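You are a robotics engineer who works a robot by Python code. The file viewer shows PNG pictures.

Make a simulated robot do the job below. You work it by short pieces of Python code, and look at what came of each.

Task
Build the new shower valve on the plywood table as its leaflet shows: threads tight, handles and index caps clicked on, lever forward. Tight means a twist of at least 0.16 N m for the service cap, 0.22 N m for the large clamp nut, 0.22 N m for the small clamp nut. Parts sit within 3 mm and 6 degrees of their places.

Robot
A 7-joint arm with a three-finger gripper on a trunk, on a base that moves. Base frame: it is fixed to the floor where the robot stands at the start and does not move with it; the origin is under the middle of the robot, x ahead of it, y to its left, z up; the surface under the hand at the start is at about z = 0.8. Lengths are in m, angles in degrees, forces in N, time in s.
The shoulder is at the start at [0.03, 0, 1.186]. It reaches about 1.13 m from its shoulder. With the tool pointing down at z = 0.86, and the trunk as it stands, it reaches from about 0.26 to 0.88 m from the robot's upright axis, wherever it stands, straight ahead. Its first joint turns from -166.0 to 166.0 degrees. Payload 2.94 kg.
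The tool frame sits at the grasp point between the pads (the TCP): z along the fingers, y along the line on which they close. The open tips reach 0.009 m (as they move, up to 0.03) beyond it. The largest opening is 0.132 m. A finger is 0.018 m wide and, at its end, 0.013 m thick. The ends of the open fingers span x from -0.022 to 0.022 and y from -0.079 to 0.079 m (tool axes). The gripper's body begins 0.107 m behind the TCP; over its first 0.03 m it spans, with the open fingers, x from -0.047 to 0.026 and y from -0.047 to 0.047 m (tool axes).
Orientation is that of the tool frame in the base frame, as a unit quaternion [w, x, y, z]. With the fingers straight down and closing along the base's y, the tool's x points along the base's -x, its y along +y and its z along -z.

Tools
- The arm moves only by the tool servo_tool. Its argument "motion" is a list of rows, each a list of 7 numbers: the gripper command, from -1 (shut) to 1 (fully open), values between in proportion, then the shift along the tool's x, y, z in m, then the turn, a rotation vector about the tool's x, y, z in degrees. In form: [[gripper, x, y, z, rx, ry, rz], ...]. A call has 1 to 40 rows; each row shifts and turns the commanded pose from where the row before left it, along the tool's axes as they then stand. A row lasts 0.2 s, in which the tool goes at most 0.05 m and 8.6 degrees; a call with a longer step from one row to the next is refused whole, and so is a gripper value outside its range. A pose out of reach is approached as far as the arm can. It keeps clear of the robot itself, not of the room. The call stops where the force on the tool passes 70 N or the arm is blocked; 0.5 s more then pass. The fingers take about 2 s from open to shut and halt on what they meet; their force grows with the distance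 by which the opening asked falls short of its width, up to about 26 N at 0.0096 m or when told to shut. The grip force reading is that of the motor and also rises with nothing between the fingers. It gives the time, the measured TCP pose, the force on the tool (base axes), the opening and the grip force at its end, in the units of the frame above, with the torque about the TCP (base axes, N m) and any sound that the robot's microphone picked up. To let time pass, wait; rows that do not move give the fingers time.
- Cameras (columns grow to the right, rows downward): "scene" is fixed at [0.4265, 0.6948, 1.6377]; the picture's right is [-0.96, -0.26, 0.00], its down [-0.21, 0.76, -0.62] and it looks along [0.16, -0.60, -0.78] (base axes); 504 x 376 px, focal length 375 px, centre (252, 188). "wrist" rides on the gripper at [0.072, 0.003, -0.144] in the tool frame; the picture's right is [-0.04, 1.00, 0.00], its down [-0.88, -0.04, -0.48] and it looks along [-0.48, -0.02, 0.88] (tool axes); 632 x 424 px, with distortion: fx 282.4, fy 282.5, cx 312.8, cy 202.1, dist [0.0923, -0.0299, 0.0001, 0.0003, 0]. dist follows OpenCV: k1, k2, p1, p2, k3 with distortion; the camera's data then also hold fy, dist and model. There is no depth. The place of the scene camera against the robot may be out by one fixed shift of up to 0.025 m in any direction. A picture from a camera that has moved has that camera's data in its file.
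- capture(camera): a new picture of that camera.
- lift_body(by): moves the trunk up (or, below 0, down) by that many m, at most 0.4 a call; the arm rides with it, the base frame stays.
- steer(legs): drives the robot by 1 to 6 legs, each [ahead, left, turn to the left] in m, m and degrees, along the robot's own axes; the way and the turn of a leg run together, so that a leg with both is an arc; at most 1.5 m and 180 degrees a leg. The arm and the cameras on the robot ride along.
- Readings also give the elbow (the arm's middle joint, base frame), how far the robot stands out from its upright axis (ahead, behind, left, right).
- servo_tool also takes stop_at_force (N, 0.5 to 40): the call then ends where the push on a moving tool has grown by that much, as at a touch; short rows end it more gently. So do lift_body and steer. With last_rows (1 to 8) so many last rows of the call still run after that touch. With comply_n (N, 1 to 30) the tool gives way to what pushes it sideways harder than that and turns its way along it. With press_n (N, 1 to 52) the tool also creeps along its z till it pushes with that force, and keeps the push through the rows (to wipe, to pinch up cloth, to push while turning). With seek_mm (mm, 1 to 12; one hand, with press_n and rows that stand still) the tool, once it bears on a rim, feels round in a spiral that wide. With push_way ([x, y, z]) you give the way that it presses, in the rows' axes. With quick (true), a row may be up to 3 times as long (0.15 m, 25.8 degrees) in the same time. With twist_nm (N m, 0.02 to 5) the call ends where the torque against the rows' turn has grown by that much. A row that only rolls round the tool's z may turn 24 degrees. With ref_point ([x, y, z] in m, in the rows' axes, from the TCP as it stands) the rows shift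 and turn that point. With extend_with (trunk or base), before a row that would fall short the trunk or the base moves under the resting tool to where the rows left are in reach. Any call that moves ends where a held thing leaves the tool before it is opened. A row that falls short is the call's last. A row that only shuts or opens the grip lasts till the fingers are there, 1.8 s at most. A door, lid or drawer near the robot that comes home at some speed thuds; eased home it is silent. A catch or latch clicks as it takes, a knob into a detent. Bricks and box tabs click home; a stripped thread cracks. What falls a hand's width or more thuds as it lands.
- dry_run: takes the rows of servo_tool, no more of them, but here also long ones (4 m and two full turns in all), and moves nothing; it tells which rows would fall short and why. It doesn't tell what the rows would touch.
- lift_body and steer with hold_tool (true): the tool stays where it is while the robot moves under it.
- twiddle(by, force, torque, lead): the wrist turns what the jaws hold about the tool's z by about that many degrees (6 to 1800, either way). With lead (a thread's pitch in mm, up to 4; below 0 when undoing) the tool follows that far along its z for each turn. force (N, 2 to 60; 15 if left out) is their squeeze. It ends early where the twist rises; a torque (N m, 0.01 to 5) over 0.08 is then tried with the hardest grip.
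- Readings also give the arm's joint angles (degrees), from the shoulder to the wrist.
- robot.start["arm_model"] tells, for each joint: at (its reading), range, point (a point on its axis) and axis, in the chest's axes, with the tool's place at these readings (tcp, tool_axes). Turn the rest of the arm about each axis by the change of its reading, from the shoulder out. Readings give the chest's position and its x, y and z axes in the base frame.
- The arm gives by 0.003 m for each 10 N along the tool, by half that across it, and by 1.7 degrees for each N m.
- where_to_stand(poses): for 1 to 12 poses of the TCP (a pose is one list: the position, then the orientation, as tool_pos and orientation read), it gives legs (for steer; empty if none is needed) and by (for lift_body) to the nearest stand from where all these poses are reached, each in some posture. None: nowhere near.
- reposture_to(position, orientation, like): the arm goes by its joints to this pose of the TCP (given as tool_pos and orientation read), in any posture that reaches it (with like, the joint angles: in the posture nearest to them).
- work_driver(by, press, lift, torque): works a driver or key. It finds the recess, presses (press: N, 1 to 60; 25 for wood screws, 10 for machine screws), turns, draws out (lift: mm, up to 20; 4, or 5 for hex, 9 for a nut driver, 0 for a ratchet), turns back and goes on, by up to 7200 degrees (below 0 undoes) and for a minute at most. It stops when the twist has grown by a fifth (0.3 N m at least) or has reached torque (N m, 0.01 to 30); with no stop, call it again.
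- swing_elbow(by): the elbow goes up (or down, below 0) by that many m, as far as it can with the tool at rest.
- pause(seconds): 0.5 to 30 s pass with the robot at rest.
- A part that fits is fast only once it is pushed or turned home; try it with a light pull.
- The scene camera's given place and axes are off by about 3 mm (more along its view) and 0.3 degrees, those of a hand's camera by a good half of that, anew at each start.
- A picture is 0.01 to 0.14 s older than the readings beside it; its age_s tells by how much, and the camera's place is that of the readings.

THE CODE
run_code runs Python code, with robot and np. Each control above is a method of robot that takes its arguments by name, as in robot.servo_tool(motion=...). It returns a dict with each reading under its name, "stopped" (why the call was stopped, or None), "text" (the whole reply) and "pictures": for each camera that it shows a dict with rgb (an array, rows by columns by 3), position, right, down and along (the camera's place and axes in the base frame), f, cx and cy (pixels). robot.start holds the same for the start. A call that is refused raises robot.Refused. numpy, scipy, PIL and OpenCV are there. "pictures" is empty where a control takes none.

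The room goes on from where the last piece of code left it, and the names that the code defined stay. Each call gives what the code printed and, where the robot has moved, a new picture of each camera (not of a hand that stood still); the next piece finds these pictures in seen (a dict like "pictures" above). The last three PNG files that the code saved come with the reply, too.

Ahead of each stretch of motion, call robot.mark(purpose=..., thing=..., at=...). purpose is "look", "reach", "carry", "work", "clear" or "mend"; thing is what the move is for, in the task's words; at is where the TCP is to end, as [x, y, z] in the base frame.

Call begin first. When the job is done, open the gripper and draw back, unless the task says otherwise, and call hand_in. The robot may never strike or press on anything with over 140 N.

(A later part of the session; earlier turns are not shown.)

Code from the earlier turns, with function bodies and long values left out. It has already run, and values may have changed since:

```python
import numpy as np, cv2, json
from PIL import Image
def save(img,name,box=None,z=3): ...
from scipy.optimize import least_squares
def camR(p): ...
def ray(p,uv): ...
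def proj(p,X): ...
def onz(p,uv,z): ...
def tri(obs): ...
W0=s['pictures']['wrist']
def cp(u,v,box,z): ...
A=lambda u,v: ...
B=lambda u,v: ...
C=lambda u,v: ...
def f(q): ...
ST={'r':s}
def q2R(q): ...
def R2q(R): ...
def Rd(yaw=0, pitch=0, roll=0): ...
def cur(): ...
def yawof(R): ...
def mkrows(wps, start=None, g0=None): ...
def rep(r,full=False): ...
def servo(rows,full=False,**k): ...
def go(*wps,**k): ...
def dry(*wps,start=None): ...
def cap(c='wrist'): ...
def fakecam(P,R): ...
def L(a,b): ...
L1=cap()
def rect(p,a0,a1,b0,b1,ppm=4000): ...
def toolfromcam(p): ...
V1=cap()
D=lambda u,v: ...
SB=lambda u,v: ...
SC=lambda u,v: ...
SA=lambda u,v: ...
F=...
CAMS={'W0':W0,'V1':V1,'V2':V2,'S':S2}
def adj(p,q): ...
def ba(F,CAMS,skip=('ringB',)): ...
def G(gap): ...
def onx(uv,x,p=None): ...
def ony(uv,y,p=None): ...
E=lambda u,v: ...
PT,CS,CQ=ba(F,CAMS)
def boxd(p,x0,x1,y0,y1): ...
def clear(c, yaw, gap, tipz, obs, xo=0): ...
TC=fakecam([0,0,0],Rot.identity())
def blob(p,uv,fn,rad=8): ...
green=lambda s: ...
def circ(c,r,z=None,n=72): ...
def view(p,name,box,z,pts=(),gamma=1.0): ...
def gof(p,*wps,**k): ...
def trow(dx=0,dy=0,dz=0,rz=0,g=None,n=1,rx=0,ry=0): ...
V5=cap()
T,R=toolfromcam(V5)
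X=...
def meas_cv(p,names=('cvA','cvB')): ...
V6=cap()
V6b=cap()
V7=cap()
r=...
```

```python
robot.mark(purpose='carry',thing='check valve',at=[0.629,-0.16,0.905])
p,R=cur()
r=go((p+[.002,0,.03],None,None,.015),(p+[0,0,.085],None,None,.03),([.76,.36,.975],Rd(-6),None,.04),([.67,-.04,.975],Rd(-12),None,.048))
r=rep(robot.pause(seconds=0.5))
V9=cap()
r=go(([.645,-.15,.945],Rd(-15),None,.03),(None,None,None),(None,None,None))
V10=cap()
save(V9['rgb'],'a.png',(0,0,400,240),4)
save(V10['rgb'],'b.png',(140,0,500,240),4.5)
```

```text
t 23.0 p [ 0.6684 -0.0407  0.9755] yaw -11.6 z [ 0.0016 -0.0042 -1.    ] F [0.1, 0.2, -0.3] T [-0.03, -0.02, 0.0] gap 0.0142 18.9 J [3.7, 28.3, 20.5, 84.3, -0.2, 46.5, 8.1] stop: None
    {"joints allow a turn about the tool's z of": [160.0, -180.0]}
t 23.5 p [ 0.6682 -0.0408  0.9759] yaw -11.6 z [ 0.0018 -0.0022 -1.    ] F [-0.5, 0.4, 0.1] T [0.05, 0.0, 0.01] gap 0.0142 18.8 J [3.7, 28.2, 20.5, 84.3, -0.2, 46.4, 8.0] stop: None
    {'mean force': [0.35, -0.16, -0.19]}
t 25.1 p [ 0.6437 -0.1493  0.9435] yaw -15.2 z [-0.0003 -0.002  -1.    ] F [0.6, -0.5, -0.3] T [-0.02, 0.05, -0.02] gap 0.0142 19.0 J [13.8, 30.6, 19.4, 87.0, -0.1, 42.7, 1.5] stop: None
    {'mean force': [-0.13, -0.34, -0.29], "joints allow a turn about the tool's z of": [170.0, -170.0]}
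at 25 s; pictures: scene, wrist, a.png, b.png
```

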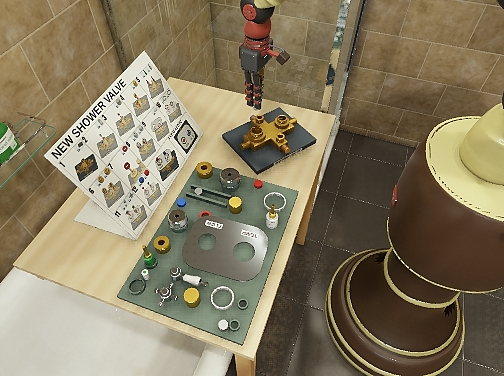

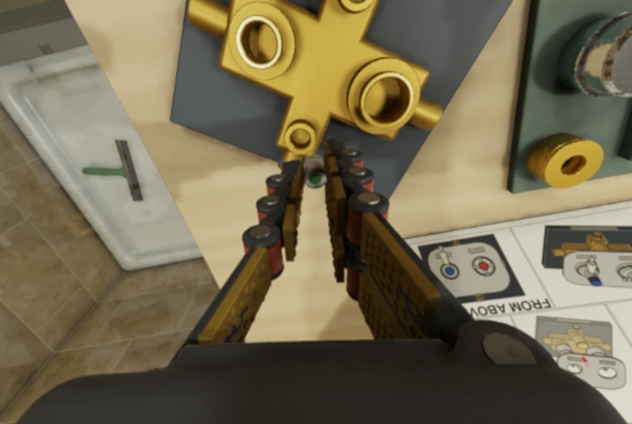

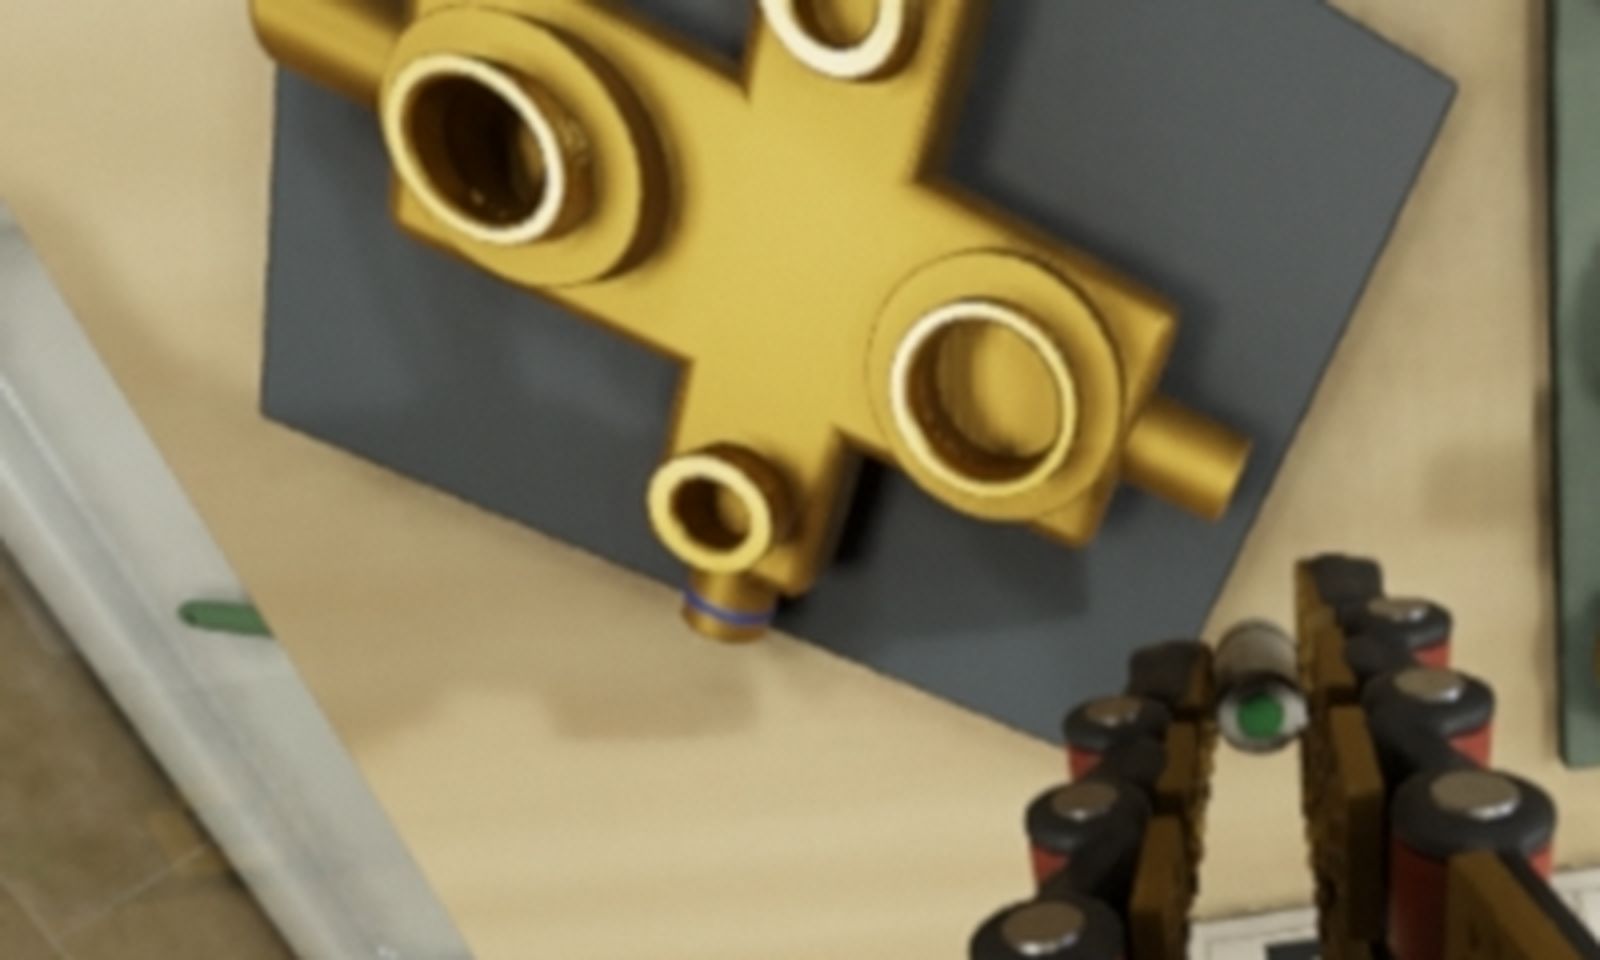

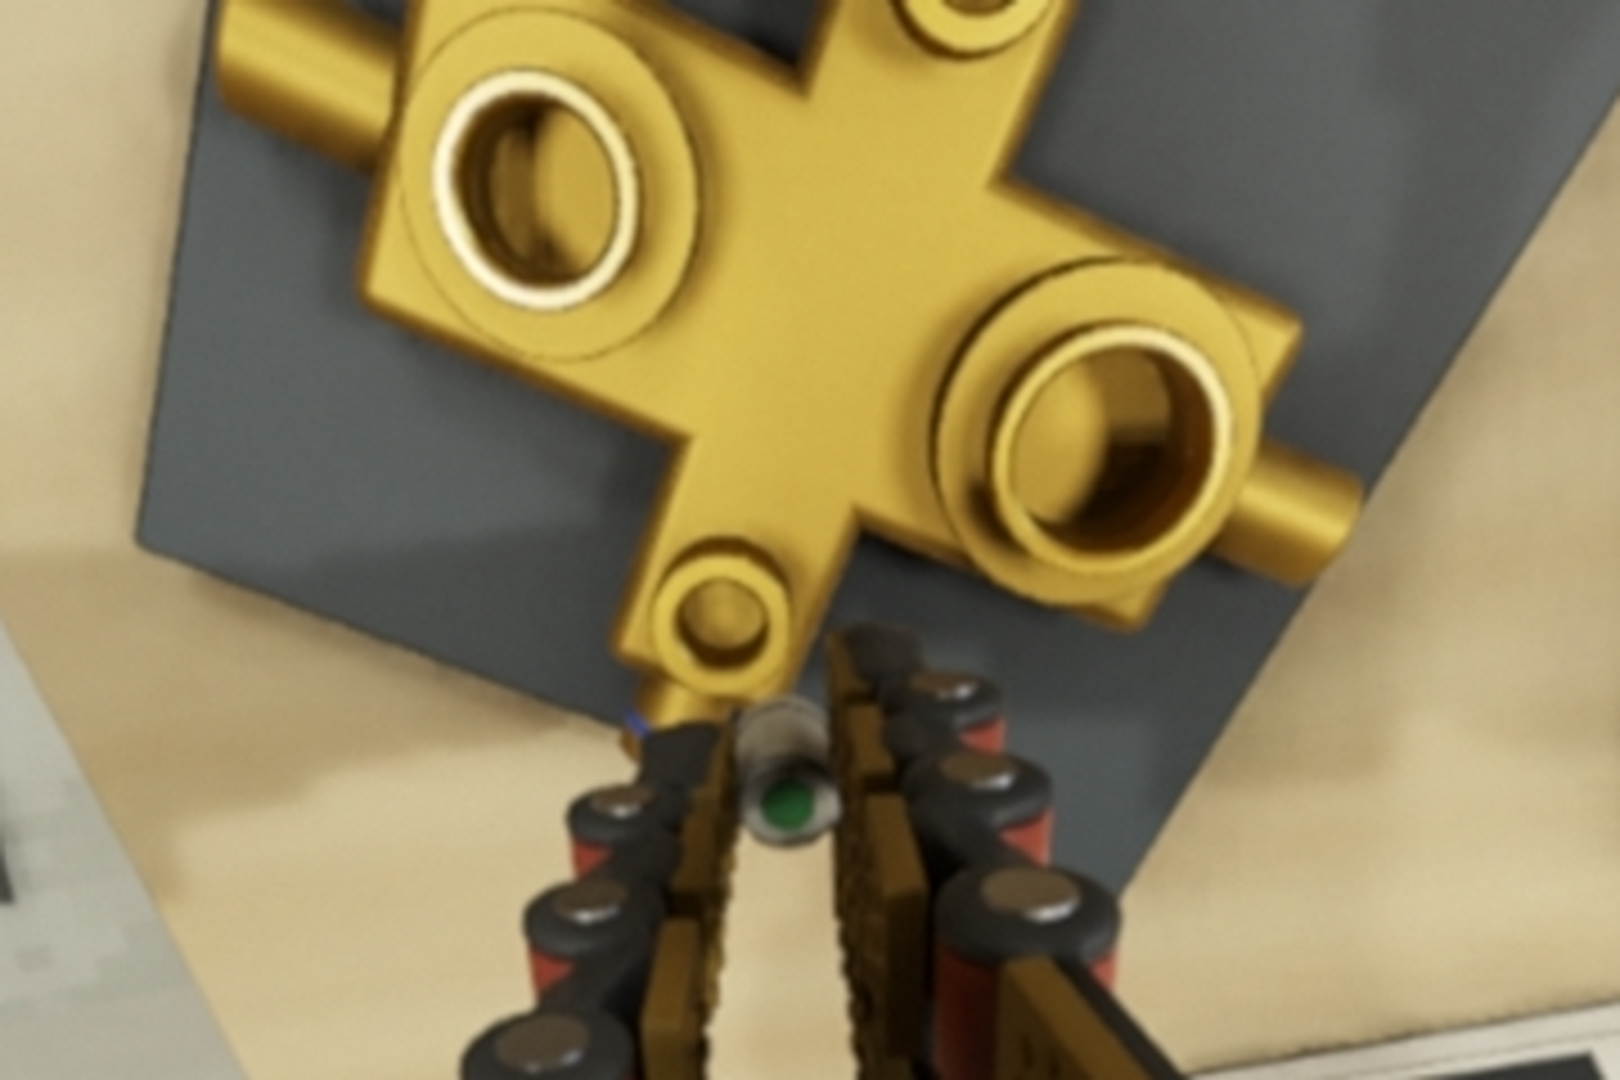

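```python
from scipy.ndimage import map_coordinates,gaussian_filter
def gray(p,ch=None):
    a=p['rgb'].astype(float)
    return a.mean(2) if ch is None else a@np.array(ch,float)
def edges(p,c,r,pol,w=2.5,n=60,ch=None,arc=None,thr=4):
    # pol +1: brighter outward, -1: darker outward, 0: either
    I=gray(p,ch);P=circ(c,r,n=n);uv=proj(p,P);uv2=proj(p,circ(c,r+1e-4,n=n));t=np.roll(uv,-1,0)-np.roll(uv,1,0)
    nr=np.stack([t[:,1],-t[:,0]],1);nr/=np.linalg.norm(nr,axis=1)[:,None];nr*=np.sign(((uv2-uv)*nr).sum(1))[:,None]
    ss=np.arange(-w-.5,w+.51,.1);out=[]
    for i in range(n):
        a=360*i/n
        if arc is not None and not any((a-a0)%360<=(a1-a0) for a0,a1 in arc): continue
        q=uv[i]+ss[:,None]*nr[i]
        if q[:,0].min()<1 or q[:,1].min()<1 or q[:,0].max()>I.shape[1]-2 or q[:,1].max()>I.shape[0]-2: continue
        v=map_coordinates(I,[q[:,1],q[:,0]],order=3,mode='nearest',prefilter=False);g=(v[10:]-v[:-10]);g=np.abs(g) if pol==0 else g*pol
        k=int(np.argmax(g))
        if g[k]>thr and 0<k<len(g)-1: out.append(q[k+5])
    return np.array(out)
def onzv(p,uvs,z): return np.array([onz(p,uv,z) for uv in uvs])
def fitc(P,r=None):
    def f(x): return (np.hypot(P[:,0]-x[0],P[:,1]-x[1])-(x[2] if r is None else r))*1000
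    c=P[:,:2].mean(0);o=least_squares(f,[c[0],c[1],r or np.hypot(*(P[:,:2]-c).T).mean()],loss='soft_l1',f_scale=.2,x_scale=1e-3)
    return o.x[:2],(o.x[2] if r is None else r),np.sqrt(np.mean(o.fun**2))
def rim(p,c,r,pol,it=3,fixr=False,w=2.5,**k):
    c=np.array(c,float)
    for i in range(it):
        e=edges(p,c,r,pol,w=w if i==0 else 1.8,**k);xy,r,err=fitc(onzv(p,e,c[2]),r if fixr else None);c[:2]=xy
    return c,r,round(err,2),len(e)
E9=lambda u,v:cp(u,v,(0,0),4);E10=lambda u,v:cp(u,v,(140,0),4.5)
F['portL'].update(V9=E9(982,397),V10=E10(1115,447));F['portS'].update(V9=E9(475,148),V10=E10(535,188));F['portB'].update(V9=E9(711,512),V10=E10(721,622))
F['base4'].update(V9=E9(261,412),V10=E10(137,542));F['base1'].update(V9=E9(1458,87))
F['k1']={'V9':E9(749,98),'V10':E10(806,95)};F['k2']={'V9':E9(914,183),'V10':E10(997,184)};F['k3']={'V9':E9(693,360),'V10':E10(692,437)};F['k4']={'V9':E9(835,428),'V10':E10(857,508)}
F['nutL']['V10']=np.array([573.5,163.])
CAMS.update(V9=V9,V10=V10)
PT,CS,CQ=ba(F,CAMS)
for n,rr_ in(('portL',.0145),('portS',.0115),('portB',.0075)):
    for v in('V9','V10','V1','W0'):
        if v in F[n]:
            try: print(n,v,rim(CS[v],PT[n],rr_,+1))
            except Exception as e: print(n,v,e)
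```

```text
W0 [ 0.49  0.49  0.62 -0.01 -0.17  0.12]
V1 [ 0.36  0.07 -0.18  0.11 -0.1  -0.05]
V2 [ 0.91  0.17  0.41  0.   -0.16  0.09]
S [-5.94 20.35 -4.27 -0.04  0.02 -0.32]
V3 [-0.61 -0.5  -0.42 -0.15  0.09  0.11]
V9 [-0.06  0.01  0.1  -0.02  0.02  0.19]
V10 [-1.6  -0.3  -0.46  0.11  0.08 -0.01]
red [0.5753 0.0689 0.8219] [0.19, 0.35, 0.05]
blue [0.7585 0.1853 0.8241] [0.29, 0.27, 0.11]
capA [0.6129 0.164  0.8445] [0.55, 0.54, 0.69, 0.1]
capB [0.634  0.4321 0.8438] [0.58, 0.7, 0.19]
nutL [0.7348 0.0652 0.8364] [0.12, 0.36, 0.09, 0.23, 0.34]
nutS [0.7536 0.323  0.8374] [0.22, 0.2, 0.19, 0.52]
slL [0.6515 0.0876 0.859 ] [0.71, 0.62, 1.26, 0.12]
slS [0.7385 0.2534 0.8596] [0.24, 0.23, 0.3, 0.12]
strA [0.7254 0.1425 0.8271] [0.17, 0.2, 0.26, 0.06]
strB [0.5499 0.4703 0.8271] [0.11, 0.05]
cvA [0.7586 0.4061 0.8401] [0.36, 0.23, 0.22, 0.41]
cvB [0.7873 0.3979 0.8401] [0.27, 0.47, 0.05, 0.13]
holeF [0.651  0.2843 0.8225] [0.2, 0.26, 0.32, 0.12]
holeT [0.5551 0.2859 0.8187] [0.02, 0.04]
lever [0.6912 0.3864 0.8452] [0.5, 0.64, 0.6, 0.35]
cross [0.6933 0.4384 0.8463] [0.29, 0.52, 0.44, 0.53]
stemG [0.7639 0.371  0.894 ] [0.27, 0.34, 0.15, 0.62]
stemW [0.5098 0.184  0.8943] [0.38, 0.18]
base1 [0.5891 0.0249 0.8135] [0.98, 0.41, 1.41]
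base2 [ 0.7337 -0.0949  0.818 ] [0.58, 0.42, 0.22]
base3 [ 0.4455 -0.1539  0.8156] [1.28, 0.53]
base4 [ 0.5893 -0.272   0.8171] [0.48, 0.01, 0.31, 0.38]
portL [ 0.6196 -0.0869  0.8702] [0.14, 0.1, 0.27, 0.2]
portS [ 0.5587 -0.1619  0.8686] [0.5, 0.25, 0.45, 0.39]
portF [ 0.5495 -0.0931  0.8574] [0.33, 0.19]
portB [ 0.6297 -0.1578  0.8591] [0.24, 0.17, 0.13, 0.29, 0.1]
matc [0.8046 0.4662 0.8136] [0.39, 0.07, 0.43]
mat1 [0.4612 0.0605 0.8138] [0.2, 0.08]
ringA [0.5164 0.1169 0.8196] [0.27, 0.18]
ringB [0.5741 0.4105 0.8129] [3.58, 1.26]
nest [0.7683 0.4363 0.8209] [0.29, 0.42, 0.32]
k1 [ 0.5586 -0.1195  0.8412] [0.12, 0.15]
k2 [ 0.5797 -0.093   0.8414] [0.06, 0.07]
k3 [ 0.6005 -0.154   0.8422] [0.04, 0.04]
k4 [ 0.6207 -0.1288  0.8447] [0.22, 0.25]
portL V9 (array([ 0.6206, -0.0869,  0.8702]), np.float64(0.016173795864624994), np.float64(0.24), 60)
portL V10 (array([ 0.6206, -0.0876,  0.8702]), np.float64(0.016179044159330105), np.float64(0.35), 60)
portL V1 (array([ 0.6204, -0.0877,  0.8702]), np.float64(0.015858825786792624), np.float64(0.37), 60)
portS V9 (array([ 0.5591, -0.1625,  0.8686]), np.float64(0.012187859249517619), np.float64(0.23), 60)
portS V10 (array([ 0.5593, -0.1617,  0.8686]), np.float64(0.012305931883187356), np.float64(0.23), 60)
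portS W0 (array([ 0.5604, -0.1629,  0.8686]), np.float64(0.010980762127400167), np.float64(0.43), 60)
portB V9 (array([ 0.6302, -0.1579,  0.8591]), np.float64(0.008491722585936287), np.float64(0.26), 60)
portB V10 (array([ 0.63  , -0.1577,  0.8591]), np.float64(0.008660491471825753), np.float64(0.23), 60)
portB V1 (array([ 0.6301, -0.1587,  0.8591]), np.float64(0.008237613680236653), np.float64(0.37), 34)
portB W0 (array([ 0.6304, -0.1585,  0.8591]), np.float64(0.007156304449997106), np.float64(0.41), 60)
at 25 s; pictures: none, as the robot has not moved
```

```python
def tcam(p):
    d=dict(TC);d['rgb']=p['rgb'];return d
def intool(p,X):
    T,R=toolfromcam(p);return (R.inv().apply(np.array(X)-T)*1000).round(2)
uv=blob(V10,[314.5,178.5],green,7);print(uv,onz(TC,uv,.0188)*1000)
c,rr_,e,n=rim(V10,PT['portB'],.0085,+1);print(c,rr_,e,intool(V10,c))
PORT={'B':np.array([.630,-.1578,.859]),'F':np.array([.5497,-.0925,.859]),'L':np.array([.6205,-.0873,.870]),'S':np.array([.5593,-.162,.870])}
def still(n=2): return [(None,None,None)]*n
r=gof(V10,([c[0],c[1],.925],Rd(-15),None,.012),([c[0],c[1],.859+.046+.008],None,None,.008),*still(2))
V11=cap()
c,rr_,e,n=rim(V11,PORT['B'],.0122,-1,arc=[(80,250)]);print(c,rr_,e,n,intool(V11,c))
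T,R=toolfromcam(V11)
view(V11,'a.png',(270,110,360,210),11,[circ(c,rr_),T+R.apply(circ([0,0,.046],.0073)),T+R.apply(circ([0,0,.019],.0073))])
```

```text
[315.2524 179.7928] [ 0.1963  0.8898 18.8   ]
[ 0.6321 -0.1579  0.8591] 0.008687396017007415 0.23 [  8.18 -10.56  85.61]
t 27.1 p [ 0.636  -0.1594  0.9129] yaw -15.4 z [-0.0012  0.0062 -1.    ] F [-0.1, 0.2, 1.3] T [-0.03, -0.02, 0.03] gap 0.0142 19.3 J [15.0, 32.5, 20.8, 86.7, 0.6, 39.9, -0.1] stop: None
    {'mean force': [-0.15, 0.01, -0.01], "joints allow a turn about the tool's z of": [170.0, -170.0]}
[ 0.6322 -0.1572  0.859 ] 0.012922852046968908 0.35 23 [ 3.4   0.07 54.12]
at 27 s; pictures: scene, wrist, a.png
```

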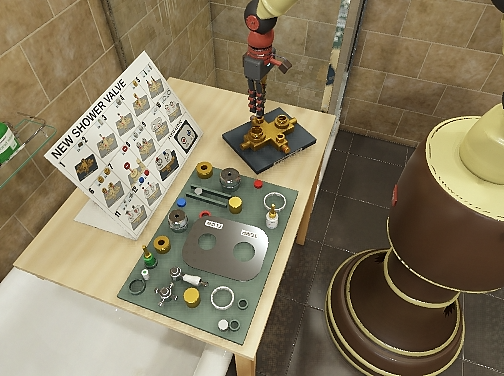

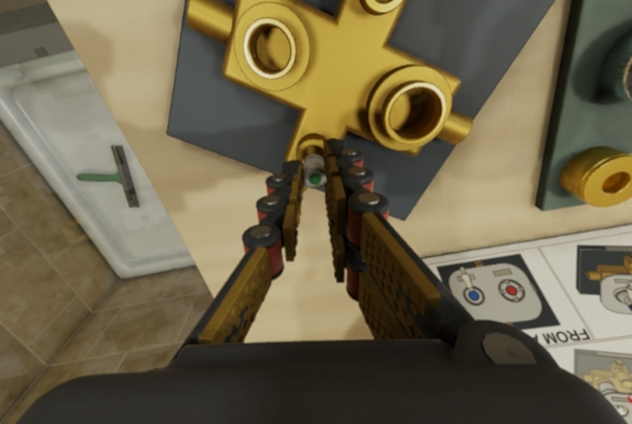

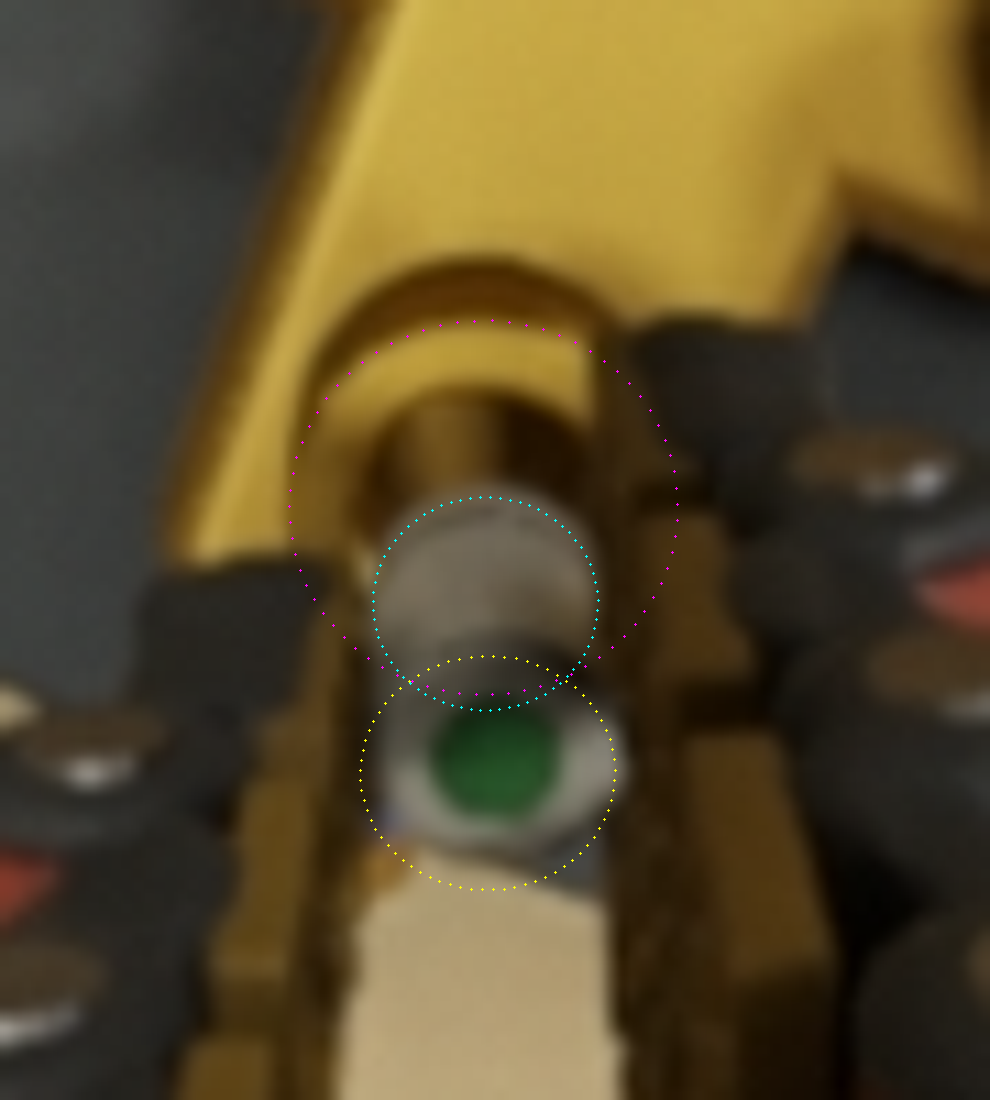

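```python
def planepts(p,uvs,z):
    K=np.array([[p['f'],0,p['cx']],[0,p['fy'],p['cy']],[0,0,1]])
    x=cv2.undistortPoints(np.array(uvs,float).reshape(-1,1,2),K,np.array(p['dist'],float)).reshape(-1,2)
    d=np.c_[x,np.ones(len(x))]@camR(p);o=np.array(p['position']);return o+d*((z-o[2])/d[:,2])[:,None]
onzv=planepts
MOD={'L':[.6205,-.0873,.870,.01615,1],'S':[.5593,-.162,.870,.01225,1],'B':[.630,-.1578,.859,.00855,1],'F':[.5497,-.0925,.859,.00855,1]}
def occl(uv,gap=.02):
    # rough mask of the fingers and palm
    u,v=uv[:,0],uv[:,1]
    hw=gap*500+22
    return (v>135)&(np.abs(u-314)<(hw*1.75+(v-135)*.55))|(v>330)
def getedges(p,mod,w,gap=.02,mask=True):
    out={}
    for n,m in mod.items():
        e=edges(p,m[:3],m[3],m[4],w=w,n=72,thr=12)
        if len(e) and mask: e=e[~occl(e,gap)]
        if len(e)>=15: out[n]=e
    return out
def locate(p,mod=None,gap=.02,init=None,verbose=True,mask=True):
    mod=mod or MOD;q=np.zeros(6) if init is None else np.array(init,float)
    for w in(4,2.5,1.5):
        ed=getedges(adj(p,q),mod,w,gap,mask)
        def f(x):
            pp=adj(p,x);res=[]
            for n,e in ed.items():
                m=mod[n];P=planepts(pp,e,m[2]);res+=list((np.hypot(P[:,0]-m[0],P[:,1]-m[1])-m[3])*1000/.35)
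            return np.r_[res,x/[1.5,1.5,.7,.12,.12,.2]]
        o=least_squares(f,q,loss='soft_l1');q=o.x
    if verbose: print('loc',q.round(2),{n:len(e) for n,e in ed.items()},'rms %.2f'%(np.sqrt(np.mean(o.fun[:-6]**2))*.35))
    return adj(p,q),q
def joint(views,mod):
    names=list(mod);qs=[locate(p,mod,g,verbose=False)[1] for p,g in views]
    for it in range(2):
        eds=[getedges(adj(p,q),mod,1.8,g) for (p,g),q in zip(views,qs)]
        def f(x):
            M=x[:4*len(names)].reshape(-1,4)/1000;Q=x[4*len(names):].reshape(-1,6);res=[]
            for (p,g),q,ed in zip(views,Q,eds):
                pp=adj(p,q)
                for n,e in ed.items():
                    m=M[names.index(n)];P=planepts(pp,e,m[2]);res+=list((np.hypot(P[:,0]-m[0],P[:,1]-m[1])-m[3])*1000/.5)
                res+=list(q/[1,1,.6,.12,.12,.15])
            if 'F' in names and 'B' in names:
                a,b=M[names.index('F')],M[names.index('B')];res+=[(a[2]-b[2])*1e4,(a[3]-b[3])*1e4]
            return np.array(res)
        o=least_squares(f,np.r_[np.array([mod[n][:4] for n in names]).ravel()*1000,np.ravel(qs)],loss='soft_l1')
        M=o.x[:4*len(names)].reshape(-1,4)/1000;qs=o.x[4*len(names):].reshape(-1,6)
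        mod={n:list(M[i])+[mod[n][4]] for i,n in enumerate(names)}
    for n in names: print(n,np.array(mod[n][:4])*1000)
    print(qs.round(2));return mod
VIEWS=[(V1,.132),(V9,.015),(V10,.015),(V11,.015),(W0,.132)]
MOD=joint(VIEWS,MOD)
P11,_=locate(V11,gap=.015);print(intool(P11,MOD['B'][:3]))
```

```text
L [619.0931 -88.0225 880.6579  15.3926]
S [ 560.9686 -157.7113  884.6496   11.2902]
B [ 628.0405 -155.1677  871.4997    8.103 ]
F [551.4487 -91.6464 871.4429   7.9658]
[[ 0.71 -8.16 -0.83  0.02 -0.07 -0.08]
 [-0.03 -3.71  0.32 -0.02  0.17  0.24]
 [-1.2   1.61 -0.02 -0.04 -0.05 -0.04]
 [ 0.04  1.31 -0.06  0.03 -0.   -0.06]
 [ 0.18  0.33  0.31 -1.   -0.14  1.13]]
loc [ 0.03  1.37 -0.11  0.02 -0.01 -0.05] {'L': 71, 'S': 72} rms 0.28
[ 7.66 -0.32 41.53]
at 27 s; pictures: none, as the robot has not moved
```

```python
def cres(pp,e,m):
    P=planepts(pp,e,m[2]);return (np.hypot(P[:,0]-m[0],P[:,1]-m[1])-m[3])*282/np.linalg.norm(np.array(m[:3])-pp['position'])
def locate(p,mod=None,gap=.02,init=None,verbose=True,mask=True):
    mod=mod or MOD;q=np.zeros(6) if init is None else np.array(init,float)
    for w in(4,2.5,1.5):
        ed=getedges(adj(p,q),mod,w,gap,mask)
        def f(x):
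            pp=adj(p,x);res=[]
            for n,e in ed.items():
                r_=cres(pp,e,mod[n]);res+=list(np.sign(r_)*np.sqrt(2*(np.sqrt(1+(r_/.4)**2)-1))*.4/.8)
            return np.r_[res,x/[1.5,1.5,.6,.12,.12,.2]]
        o=least_squares(f,q,diff_step=None);q=o.x
    if verbose: print('loc',q.round(2),{n:len(e) for n,e in ed.items()},'rms px %.2f'%(np.sqrt(np.mean(o.fun[:-6]**2))*.8))
    return adj(p,q),q
def joint(views,mod):
    names=list(mod);qs=[locate(p,mod,g,verbose=False)[1] for p,g in views]
    for it in range(2):
        eds=[getedges(adj(p,q),mod,1.8,g) for (p,g),q in zip(views,qs)]
        def f(x):
            M=x[:4*len(names)].reshape(-1,4)/1000;Q=x[4*len(names):].reshape(-1,6);res=[]
            for (p,g),q,ed in zip(views,Q,eds):
                pp=adj(p,q)
                for n,e in ed.items():
                    r_=cres(pp,e,M[names.index(n)]);res+=list(np.sign(r_)*np.sqrt(2*(np.sqrt(1+(r_/.4)**2)-1))*.4/1.5)
                res+=list(q/[1,1,.6,.12,.12,.15])
            if 'F' in names and 'B' in names:
                a,b=M[names.index('F')],M[names.index('B')];res+=[(a[2]-b[2])*1e4,(a[3]-b[3])*1e4]
            return np.array(res)
        o=least_squares(f,np.r_[np.array([mod[n][:4] for n in names]).ravel()*1000,np.ravel(qs)])
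        M=o.x[:4*len(names)].reshape(-1,4)/1000;qs=o.x[4*len(names):].reshape(-1,6)
        mod={n:list(M[i])+[mod[n][4]] for i,n in enumerate(names)}
    for n in names: print(n,np.array(mod[n][:4])*1000)
    print(qs.round(2));return mod
MOD={'L':[.6205,-.0873,.870,.01615,1],'S':[.5593,-.162,.870,.01225,1],'B':[.630,-.1578,.859,.00855,1],'F':[.5497,-.0925,.859,.00855,1]}
VIEWS=[(V1,.132),(V9,.015),(V10,.015),(V11,.015)]
MOD=joint(VIEWS,MOD)
P11,_=locate(V11,gap=.015);print(intool(P11,MOD['B'][:3]))
view(P11,'a.png',(220,0,470,200),6,[circ(m[:3],m[3]) for m in MOD.values()])
```

```text
L [620.9267 -87.2123 872.3554  16.0253]
S [ 560.2462 -160.4524  873.6603   12.0523]
B [ 630.0599 -156.8509  862.6751    8.4348]
F [550.8148 -91.0255 862.6749   8.434 ]
[[ 0.82  0.01  0.01 -0.01 -0.07  0.05]
 [ 0.44 -0.61  0.1  -0.04 -0.02  0.05]
 [-0.97  0.56  0.19  0.03  0.05  0.01]
 [-0.29  0.03 -0.3  -0.01  0.03  0.  ]]
loc [-0.27  0.09 -0.48 -0.02  0.03 -0.  ] {'L': 72, 'S': 70} rms px 0.32
[ 5.19 -0.04 49.96]
at 27 s; pictures: a.png
```

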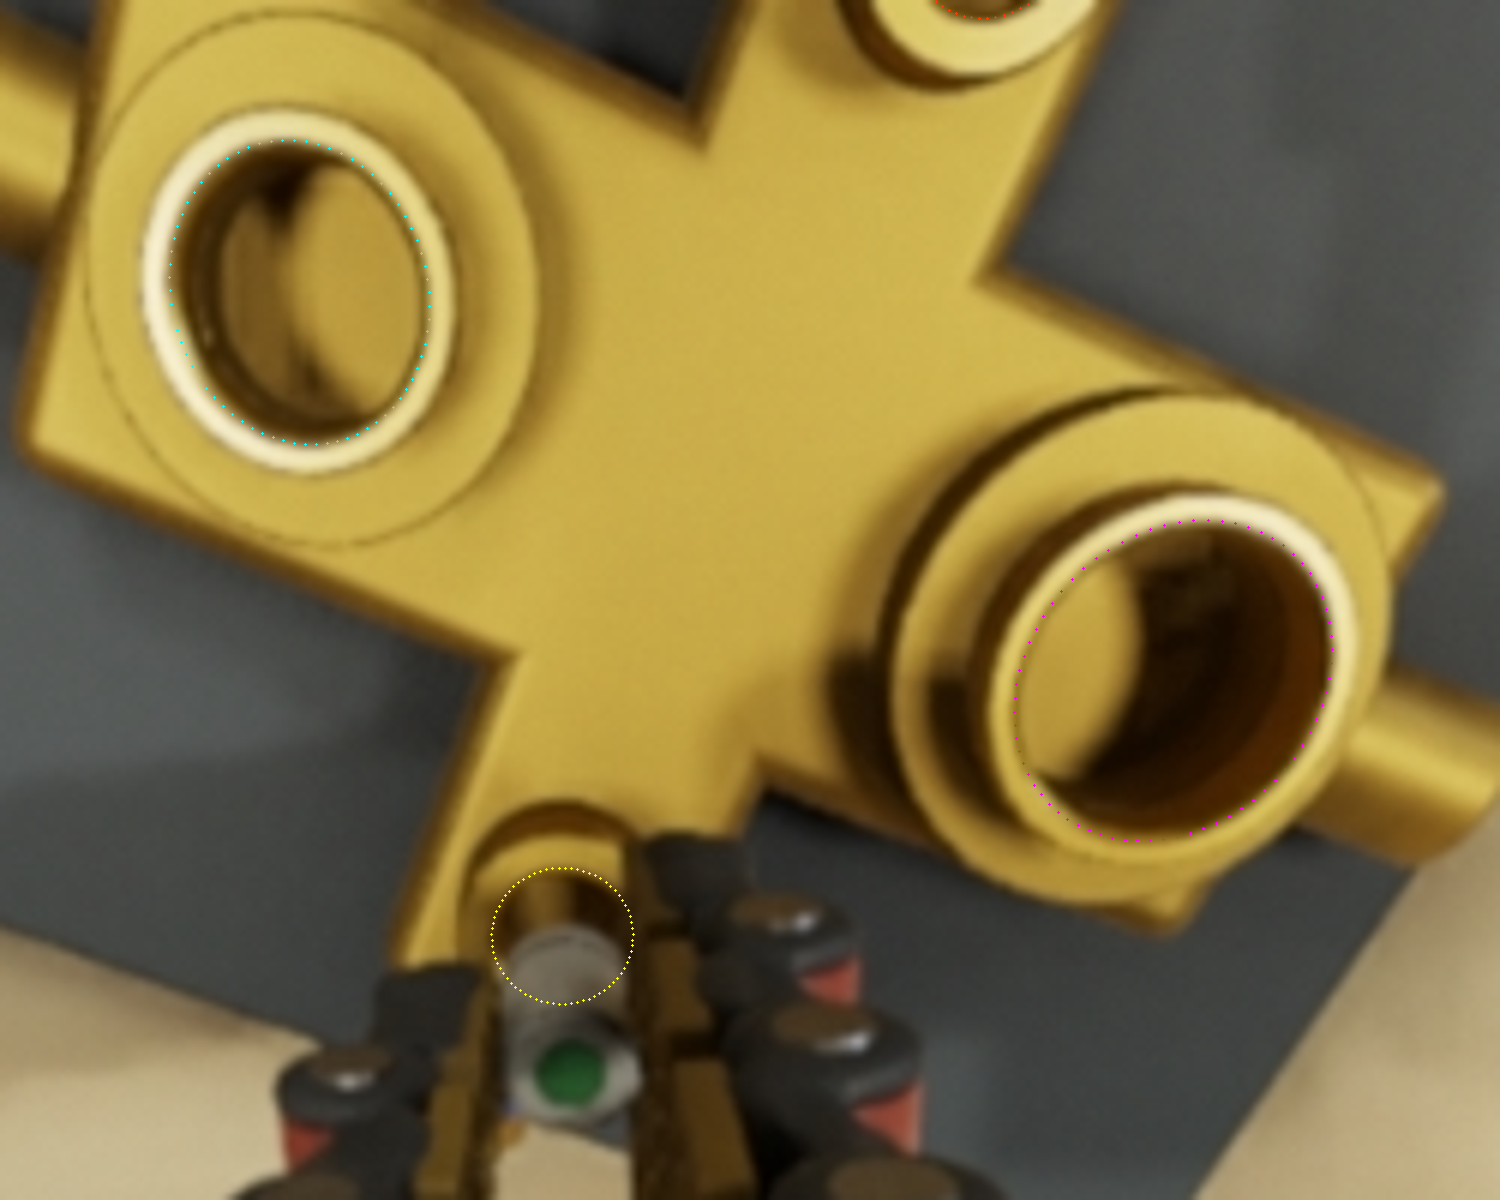

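```python
r=servo(trow(3.3,-0.4,1.5,n=2)+trow(n=3),stop_at_force=3)
V12=cap();P12,_=locate(V12,gap=.015);print(intool(P12,MOD['B'][:3]))
T,R=toolfromcam(P12)
view(P12,'a.png',(280,120,350,200),13,[circ(MOD['B'][:3],MOD['B'][3]),T+R.apply(circ([0.0008,0.0004,.046],.0073))],gamma=.7)
```

```text
t 28.2 p [ 0.6324 -0.1574  0.9106] yaw -15.2 z [-0.0032  0.0065 -1.    ] F [-0.5, 0.7, 0.9] T [0.03, -0.01, 0.01] gap 0.0142 18.6 J [14.9, 32.2, 21.1, 87.3, 0.6, 39.4, -0.2] stop: None
    {'mean force': [0.34, 0.18, 0.06], "joints allow a turn about the tool's z of": [170.0, -170.0]}
loc [-0.88 -0.34  0.64  0.    0.04  0.09] {'L': 68, 'S': 69, 'F': 23} rms px 0.33
[ 1.25 -0.26 47.89]
at 28 s; pictures: scene, wrist, a.png
```

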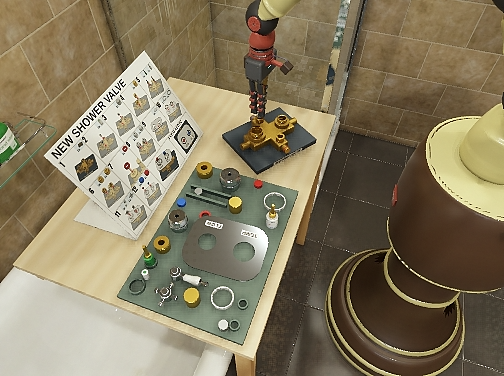

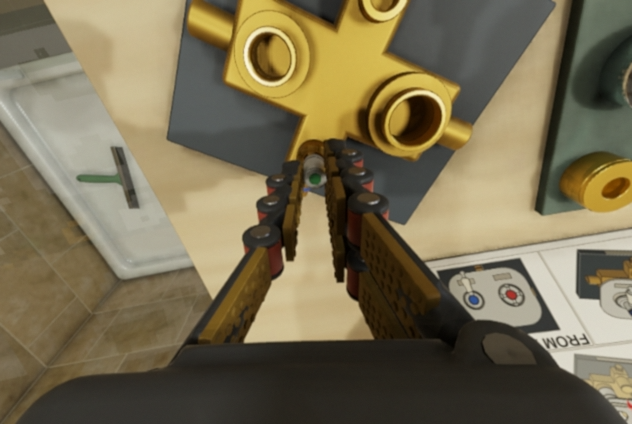

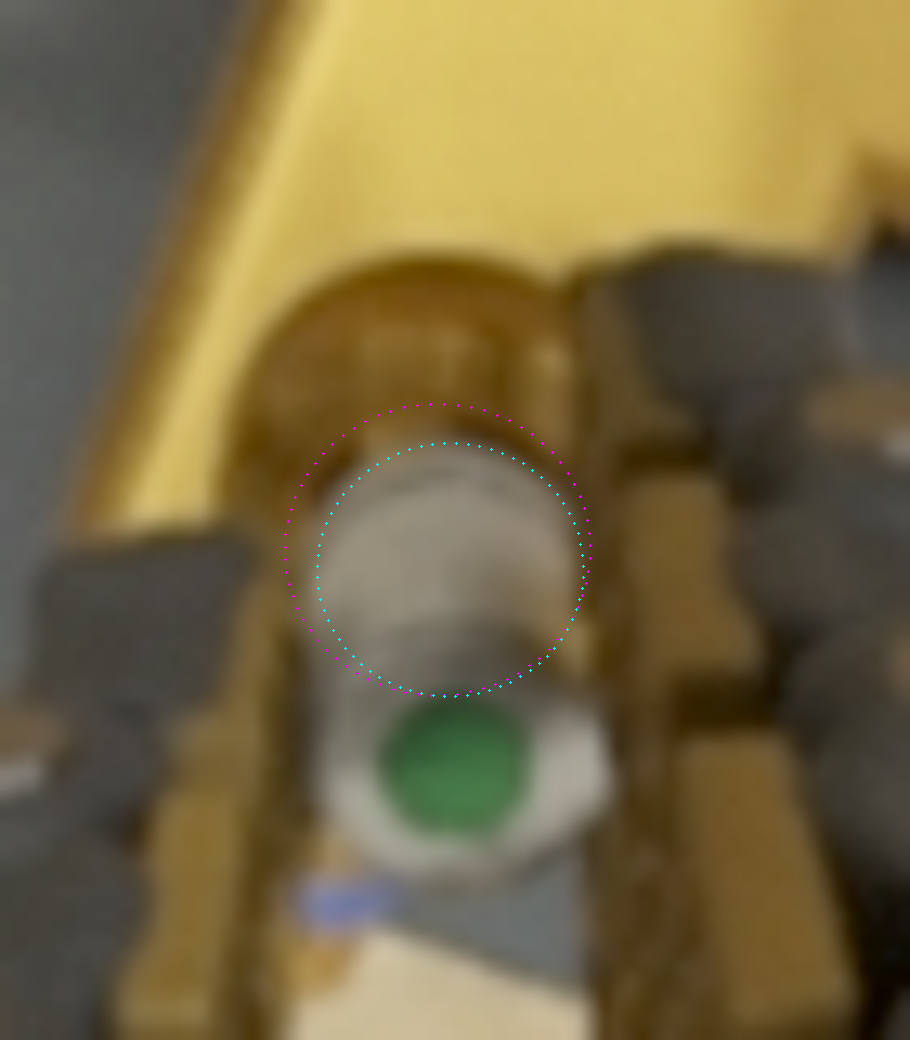

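```python
r=servo(trow(0.2,-0.4,3)+trow(0,0,20,n=8),stop_at_force=4,full=True)
V13=cap();P13,_=locate(V13,gap=.015);print(intool(P13,MOD['B'][:3]),toolfromcam(V13)[0])
view(P13,'a.png',(270,120,360,210),10,[circ(MOD['B'][:3],MOD['B'][3])],gamma=.7)
```

```text
t 30.6 p [ 0.6325 -0.1572  0.8932] yaw -15.4 z [-0.0034  0.0045 -1.    ] F [0.2, -1.9, 0.4] T [-0.05, -0.02, -0.02] gap 0.0142 15.9 J [14.9, 33.5, 21.8, 86.8, 0.4, 37.8, 0.1] stop: stopped in row 9: the force on the tool changed by as much as was asked; the commanded pose now lies on the row's line, as far along as the tool got
    {"joints allow a turn about the tool's z of": [170.0, -170.0], 'stopped in row 9': "the force on the tool changed by as much as was asked; the commanded pose now lies on the row's line, as far along as the tool got"}
t: 30.6
tool_pos: [0.6325, -0.1572, 0.8932]
orientation: [-0.002, 0.134, 0.991, 0.002]
wrist_force: [0.2, -1.9, 0.4]
ft_torque: [-0.05, -0.02, -0.02]
finger_gap: 0.0142
grasp_force: 15.9
joint angles: [14.9, 33.5, 21.8, 86.8, 0.4, 37.8, 0.1]
elbow: [0.3503, -0.085, 1.467]
joints allow a turn about the tool's z of: [170.0, -170.0]
trunk travel left (down, up): [-0.25, 0.29]
robot x, y, heading: [0.0021, 0.0008, -0.0]
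stands out: [0.694, 0.27, 0.272, 0.27]
chest position: [0.0057, -0.001, 1.1845]
chest axes: [[1.0, 0.0, -0.0055], [0.0, 1.0, 0.0005], [0.0055, -0.0005, 1.0]]
stopped in row 9: the force on the tool changed by as much as was asked; the commanded pose now lies on the row's line, as far along as the tool got
loc [-0.25  0.58  0.05  0.01  0.03  0.09] {'L': 67, 'S': 67, 'F': 16} rms px 0.36
[ 1.12 -0.24 29.66] [ 0.6317 -0.1577  0.8923]
at 31 s; pictures: scene, wrist, a.png
```

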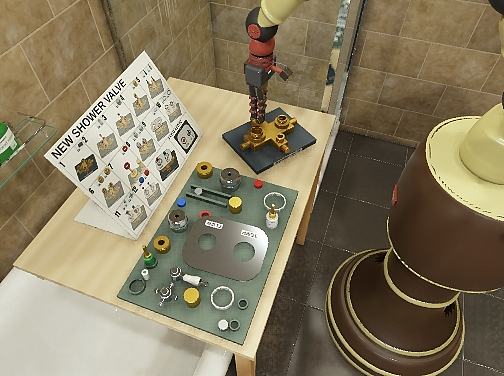

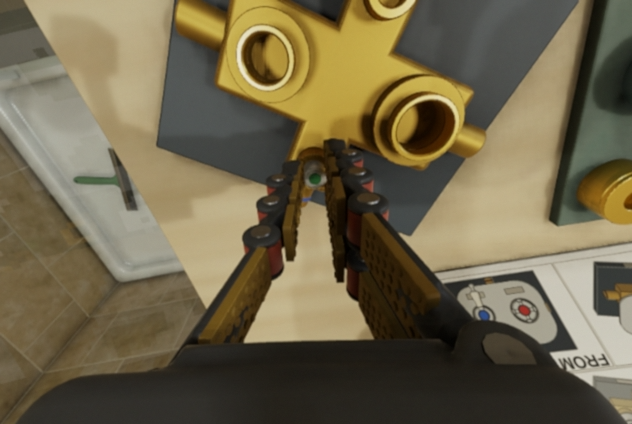

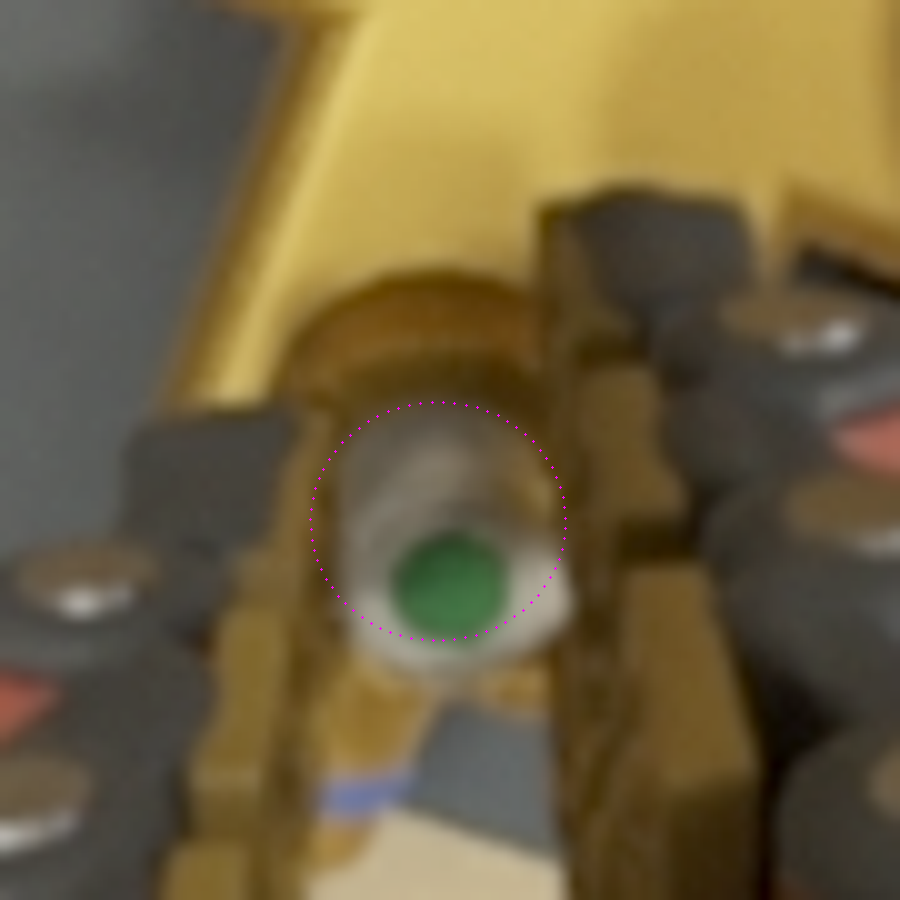

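```python
robot.mark(purpose='clear',thing='check valve',at=[0.632,-0.157,0.925])
r=servo(trow(0,0,-0.7,g=ST['g'])+trow(g=G(.024))+trow(n=1,g=G(.024)))
V14=cap();print(blob(V13,[315,178],green,7),blob(V14,[315,175],green,9))
r=servo(trow(0,0,-30,n=2)+trow(n=2))
V15=cap();P15,_=locate(V15,gap=.024)
uv=blob(V15,proj(P15,[MOD['B'][0],MOD['B'][1],.868])[0],green,8);print(uv,[onz(P15,uv,z) for z in(.864,.868,.872)])
view(V14,'a.png',(270,120,360,210),8,gamma=.7)
view(P15,'b.png',(270,100,360,190),8,[circ(MOD['B'][:3],MOD['B'][3])],gamma=.7)
```

```text
t 31.4 p [ 0.6312 -0.1577  0.8939] yaw -15.4 z [-0.0034  0.0045 -1.    ] F [0.1, 0.0, -0.7] T [-0.02, -0.03, 0.03] gap 0.024 0.0 J [14.8, 33.4, 21.8, 86.9, 0.4, 37.8, 0.1] stop: None
    {'mean force': [0.26, -0.12, 0.3], "joints allow a turn about the tool's z of": [170.0, -170.0]}
[315.1282 179.4207] [312.8348 180.0314]
t 32.4 p [ 0.6311 -0.1571  0.9238] yaw -15.4 z [-0.0054  0.0048 -1.    ] F [0.3, 0.2, -0.6] T [0.02, 0.03, -0.03] gap 0.024 0.0 J [14.8, 31.1, 20.9, 87.5, 0.4, 40.4, 0.1] stop: None
    {'mean force': [-0.05, -0.2, 0.62], "joints allow a turn about the tool's z of": [170.0, -170.0]}
loc [0.14 0.87 0.08 0.02 0.03 0.01] {'L': 72, 'S': 72, 'F': 30} rms px 0.32
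[312.3692 162.911 ] [array([ 0.634 , -0.1578,  0.864 ]), array([ 0.6326, -0.1574,  0.868 ]), array([ 0.6312, -0.157 ,  0.872 ])]
at 32 s; pictures: scene, wrist, a.png, b.png
```

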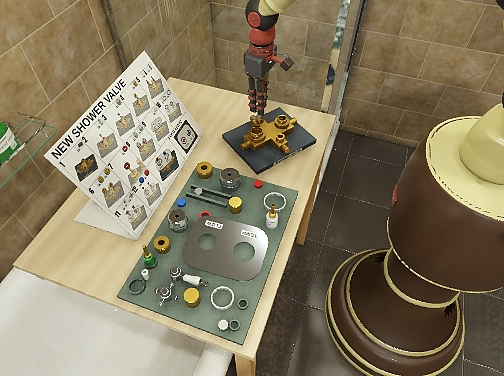

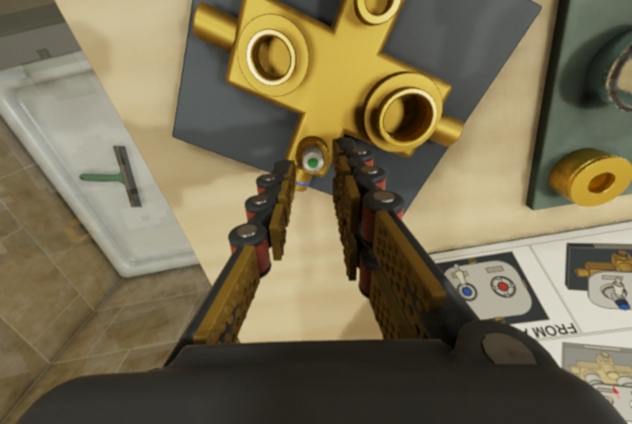

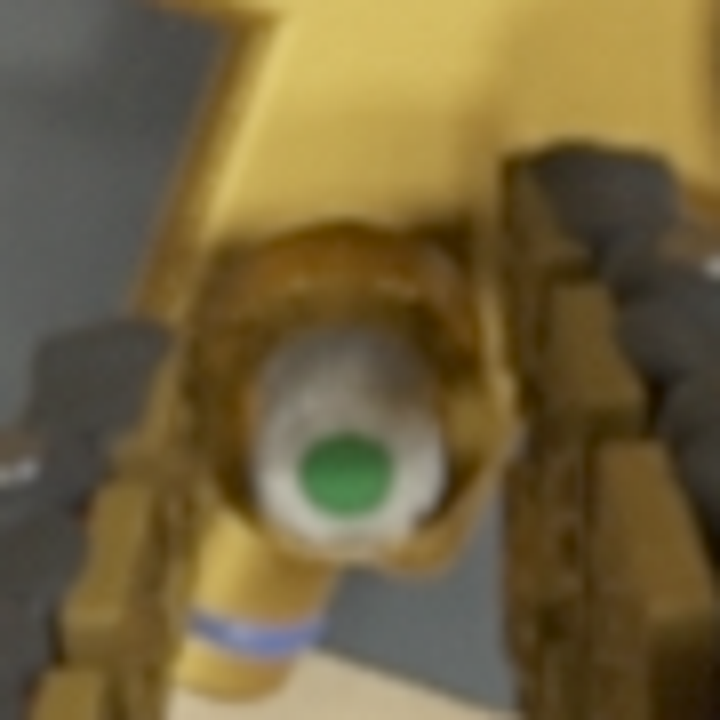

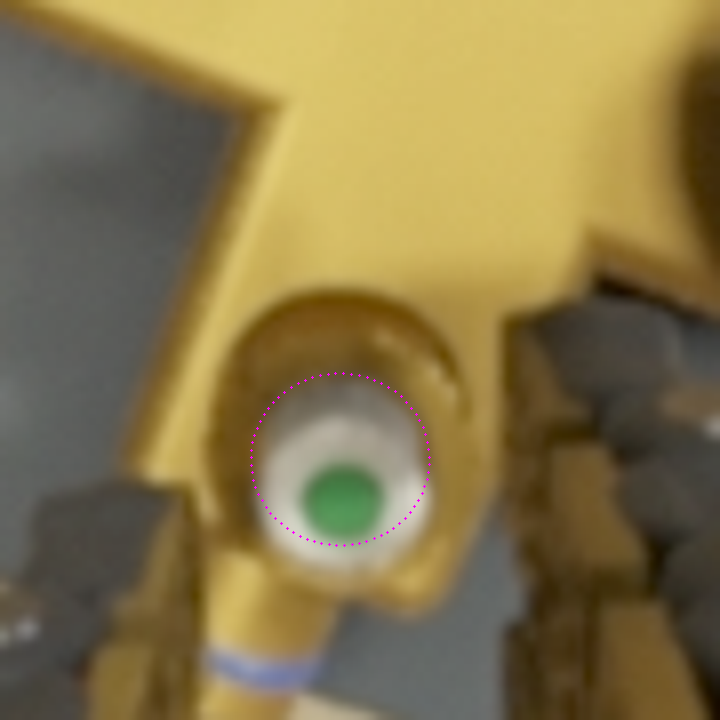

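```python
P9,_=locate(V9,gap=.015);P10,_=locate(V10,gap=.015)
def around(p,X,h):
    u,v=proj(p,X)[0];u,v=int(u),int(v);return (max(u-h,0),max(v-h,0),max(u-h,0)+2*h,max(v-h,0)+2*h)
def tile(names,out):
    ims=[Image.open(n) for n in names];W=sum(i.width for i in ims);H=max(i.height for i in ims);o=Image.new('RGB',(W,H));x=0
    for i in ims:o.paste(i,(x,0));x+=i.width
    o.save(out)
import os;os.makedirs('/tmp/t',exist_ok=True)
b=MOD['B']
for i,p in enumerate((P9,P10)):
    view(p,f'/tmp/t/{i}.bmp',around(p,b[:3],22),18,[circ(b[:3],b[3]),circ(b[:3],.008,b[2]-.016),circ(b[:3],.008,b[2]-.024)])
tile(['/tmp/t/0.bmp','/tmp/t/1.bmp'],'a.png')
Image.fromarray(rect(L1,.165,.33,.175,.262,11000)).save('b.png')
```

```text
loc [ 0.48 -0.71  0.14 -0.02 -0.    0.08] {'L': 72, 'S': 72, 'B': 72, 'F': 30} rms px 0.21
loc [-1.14  0.69  0.32 -0.    0.01  0.02] {'L': 70, 'S': 72, 'B': 28} rms px 0.28
at 32 s; pictures: a.png, b.png
```

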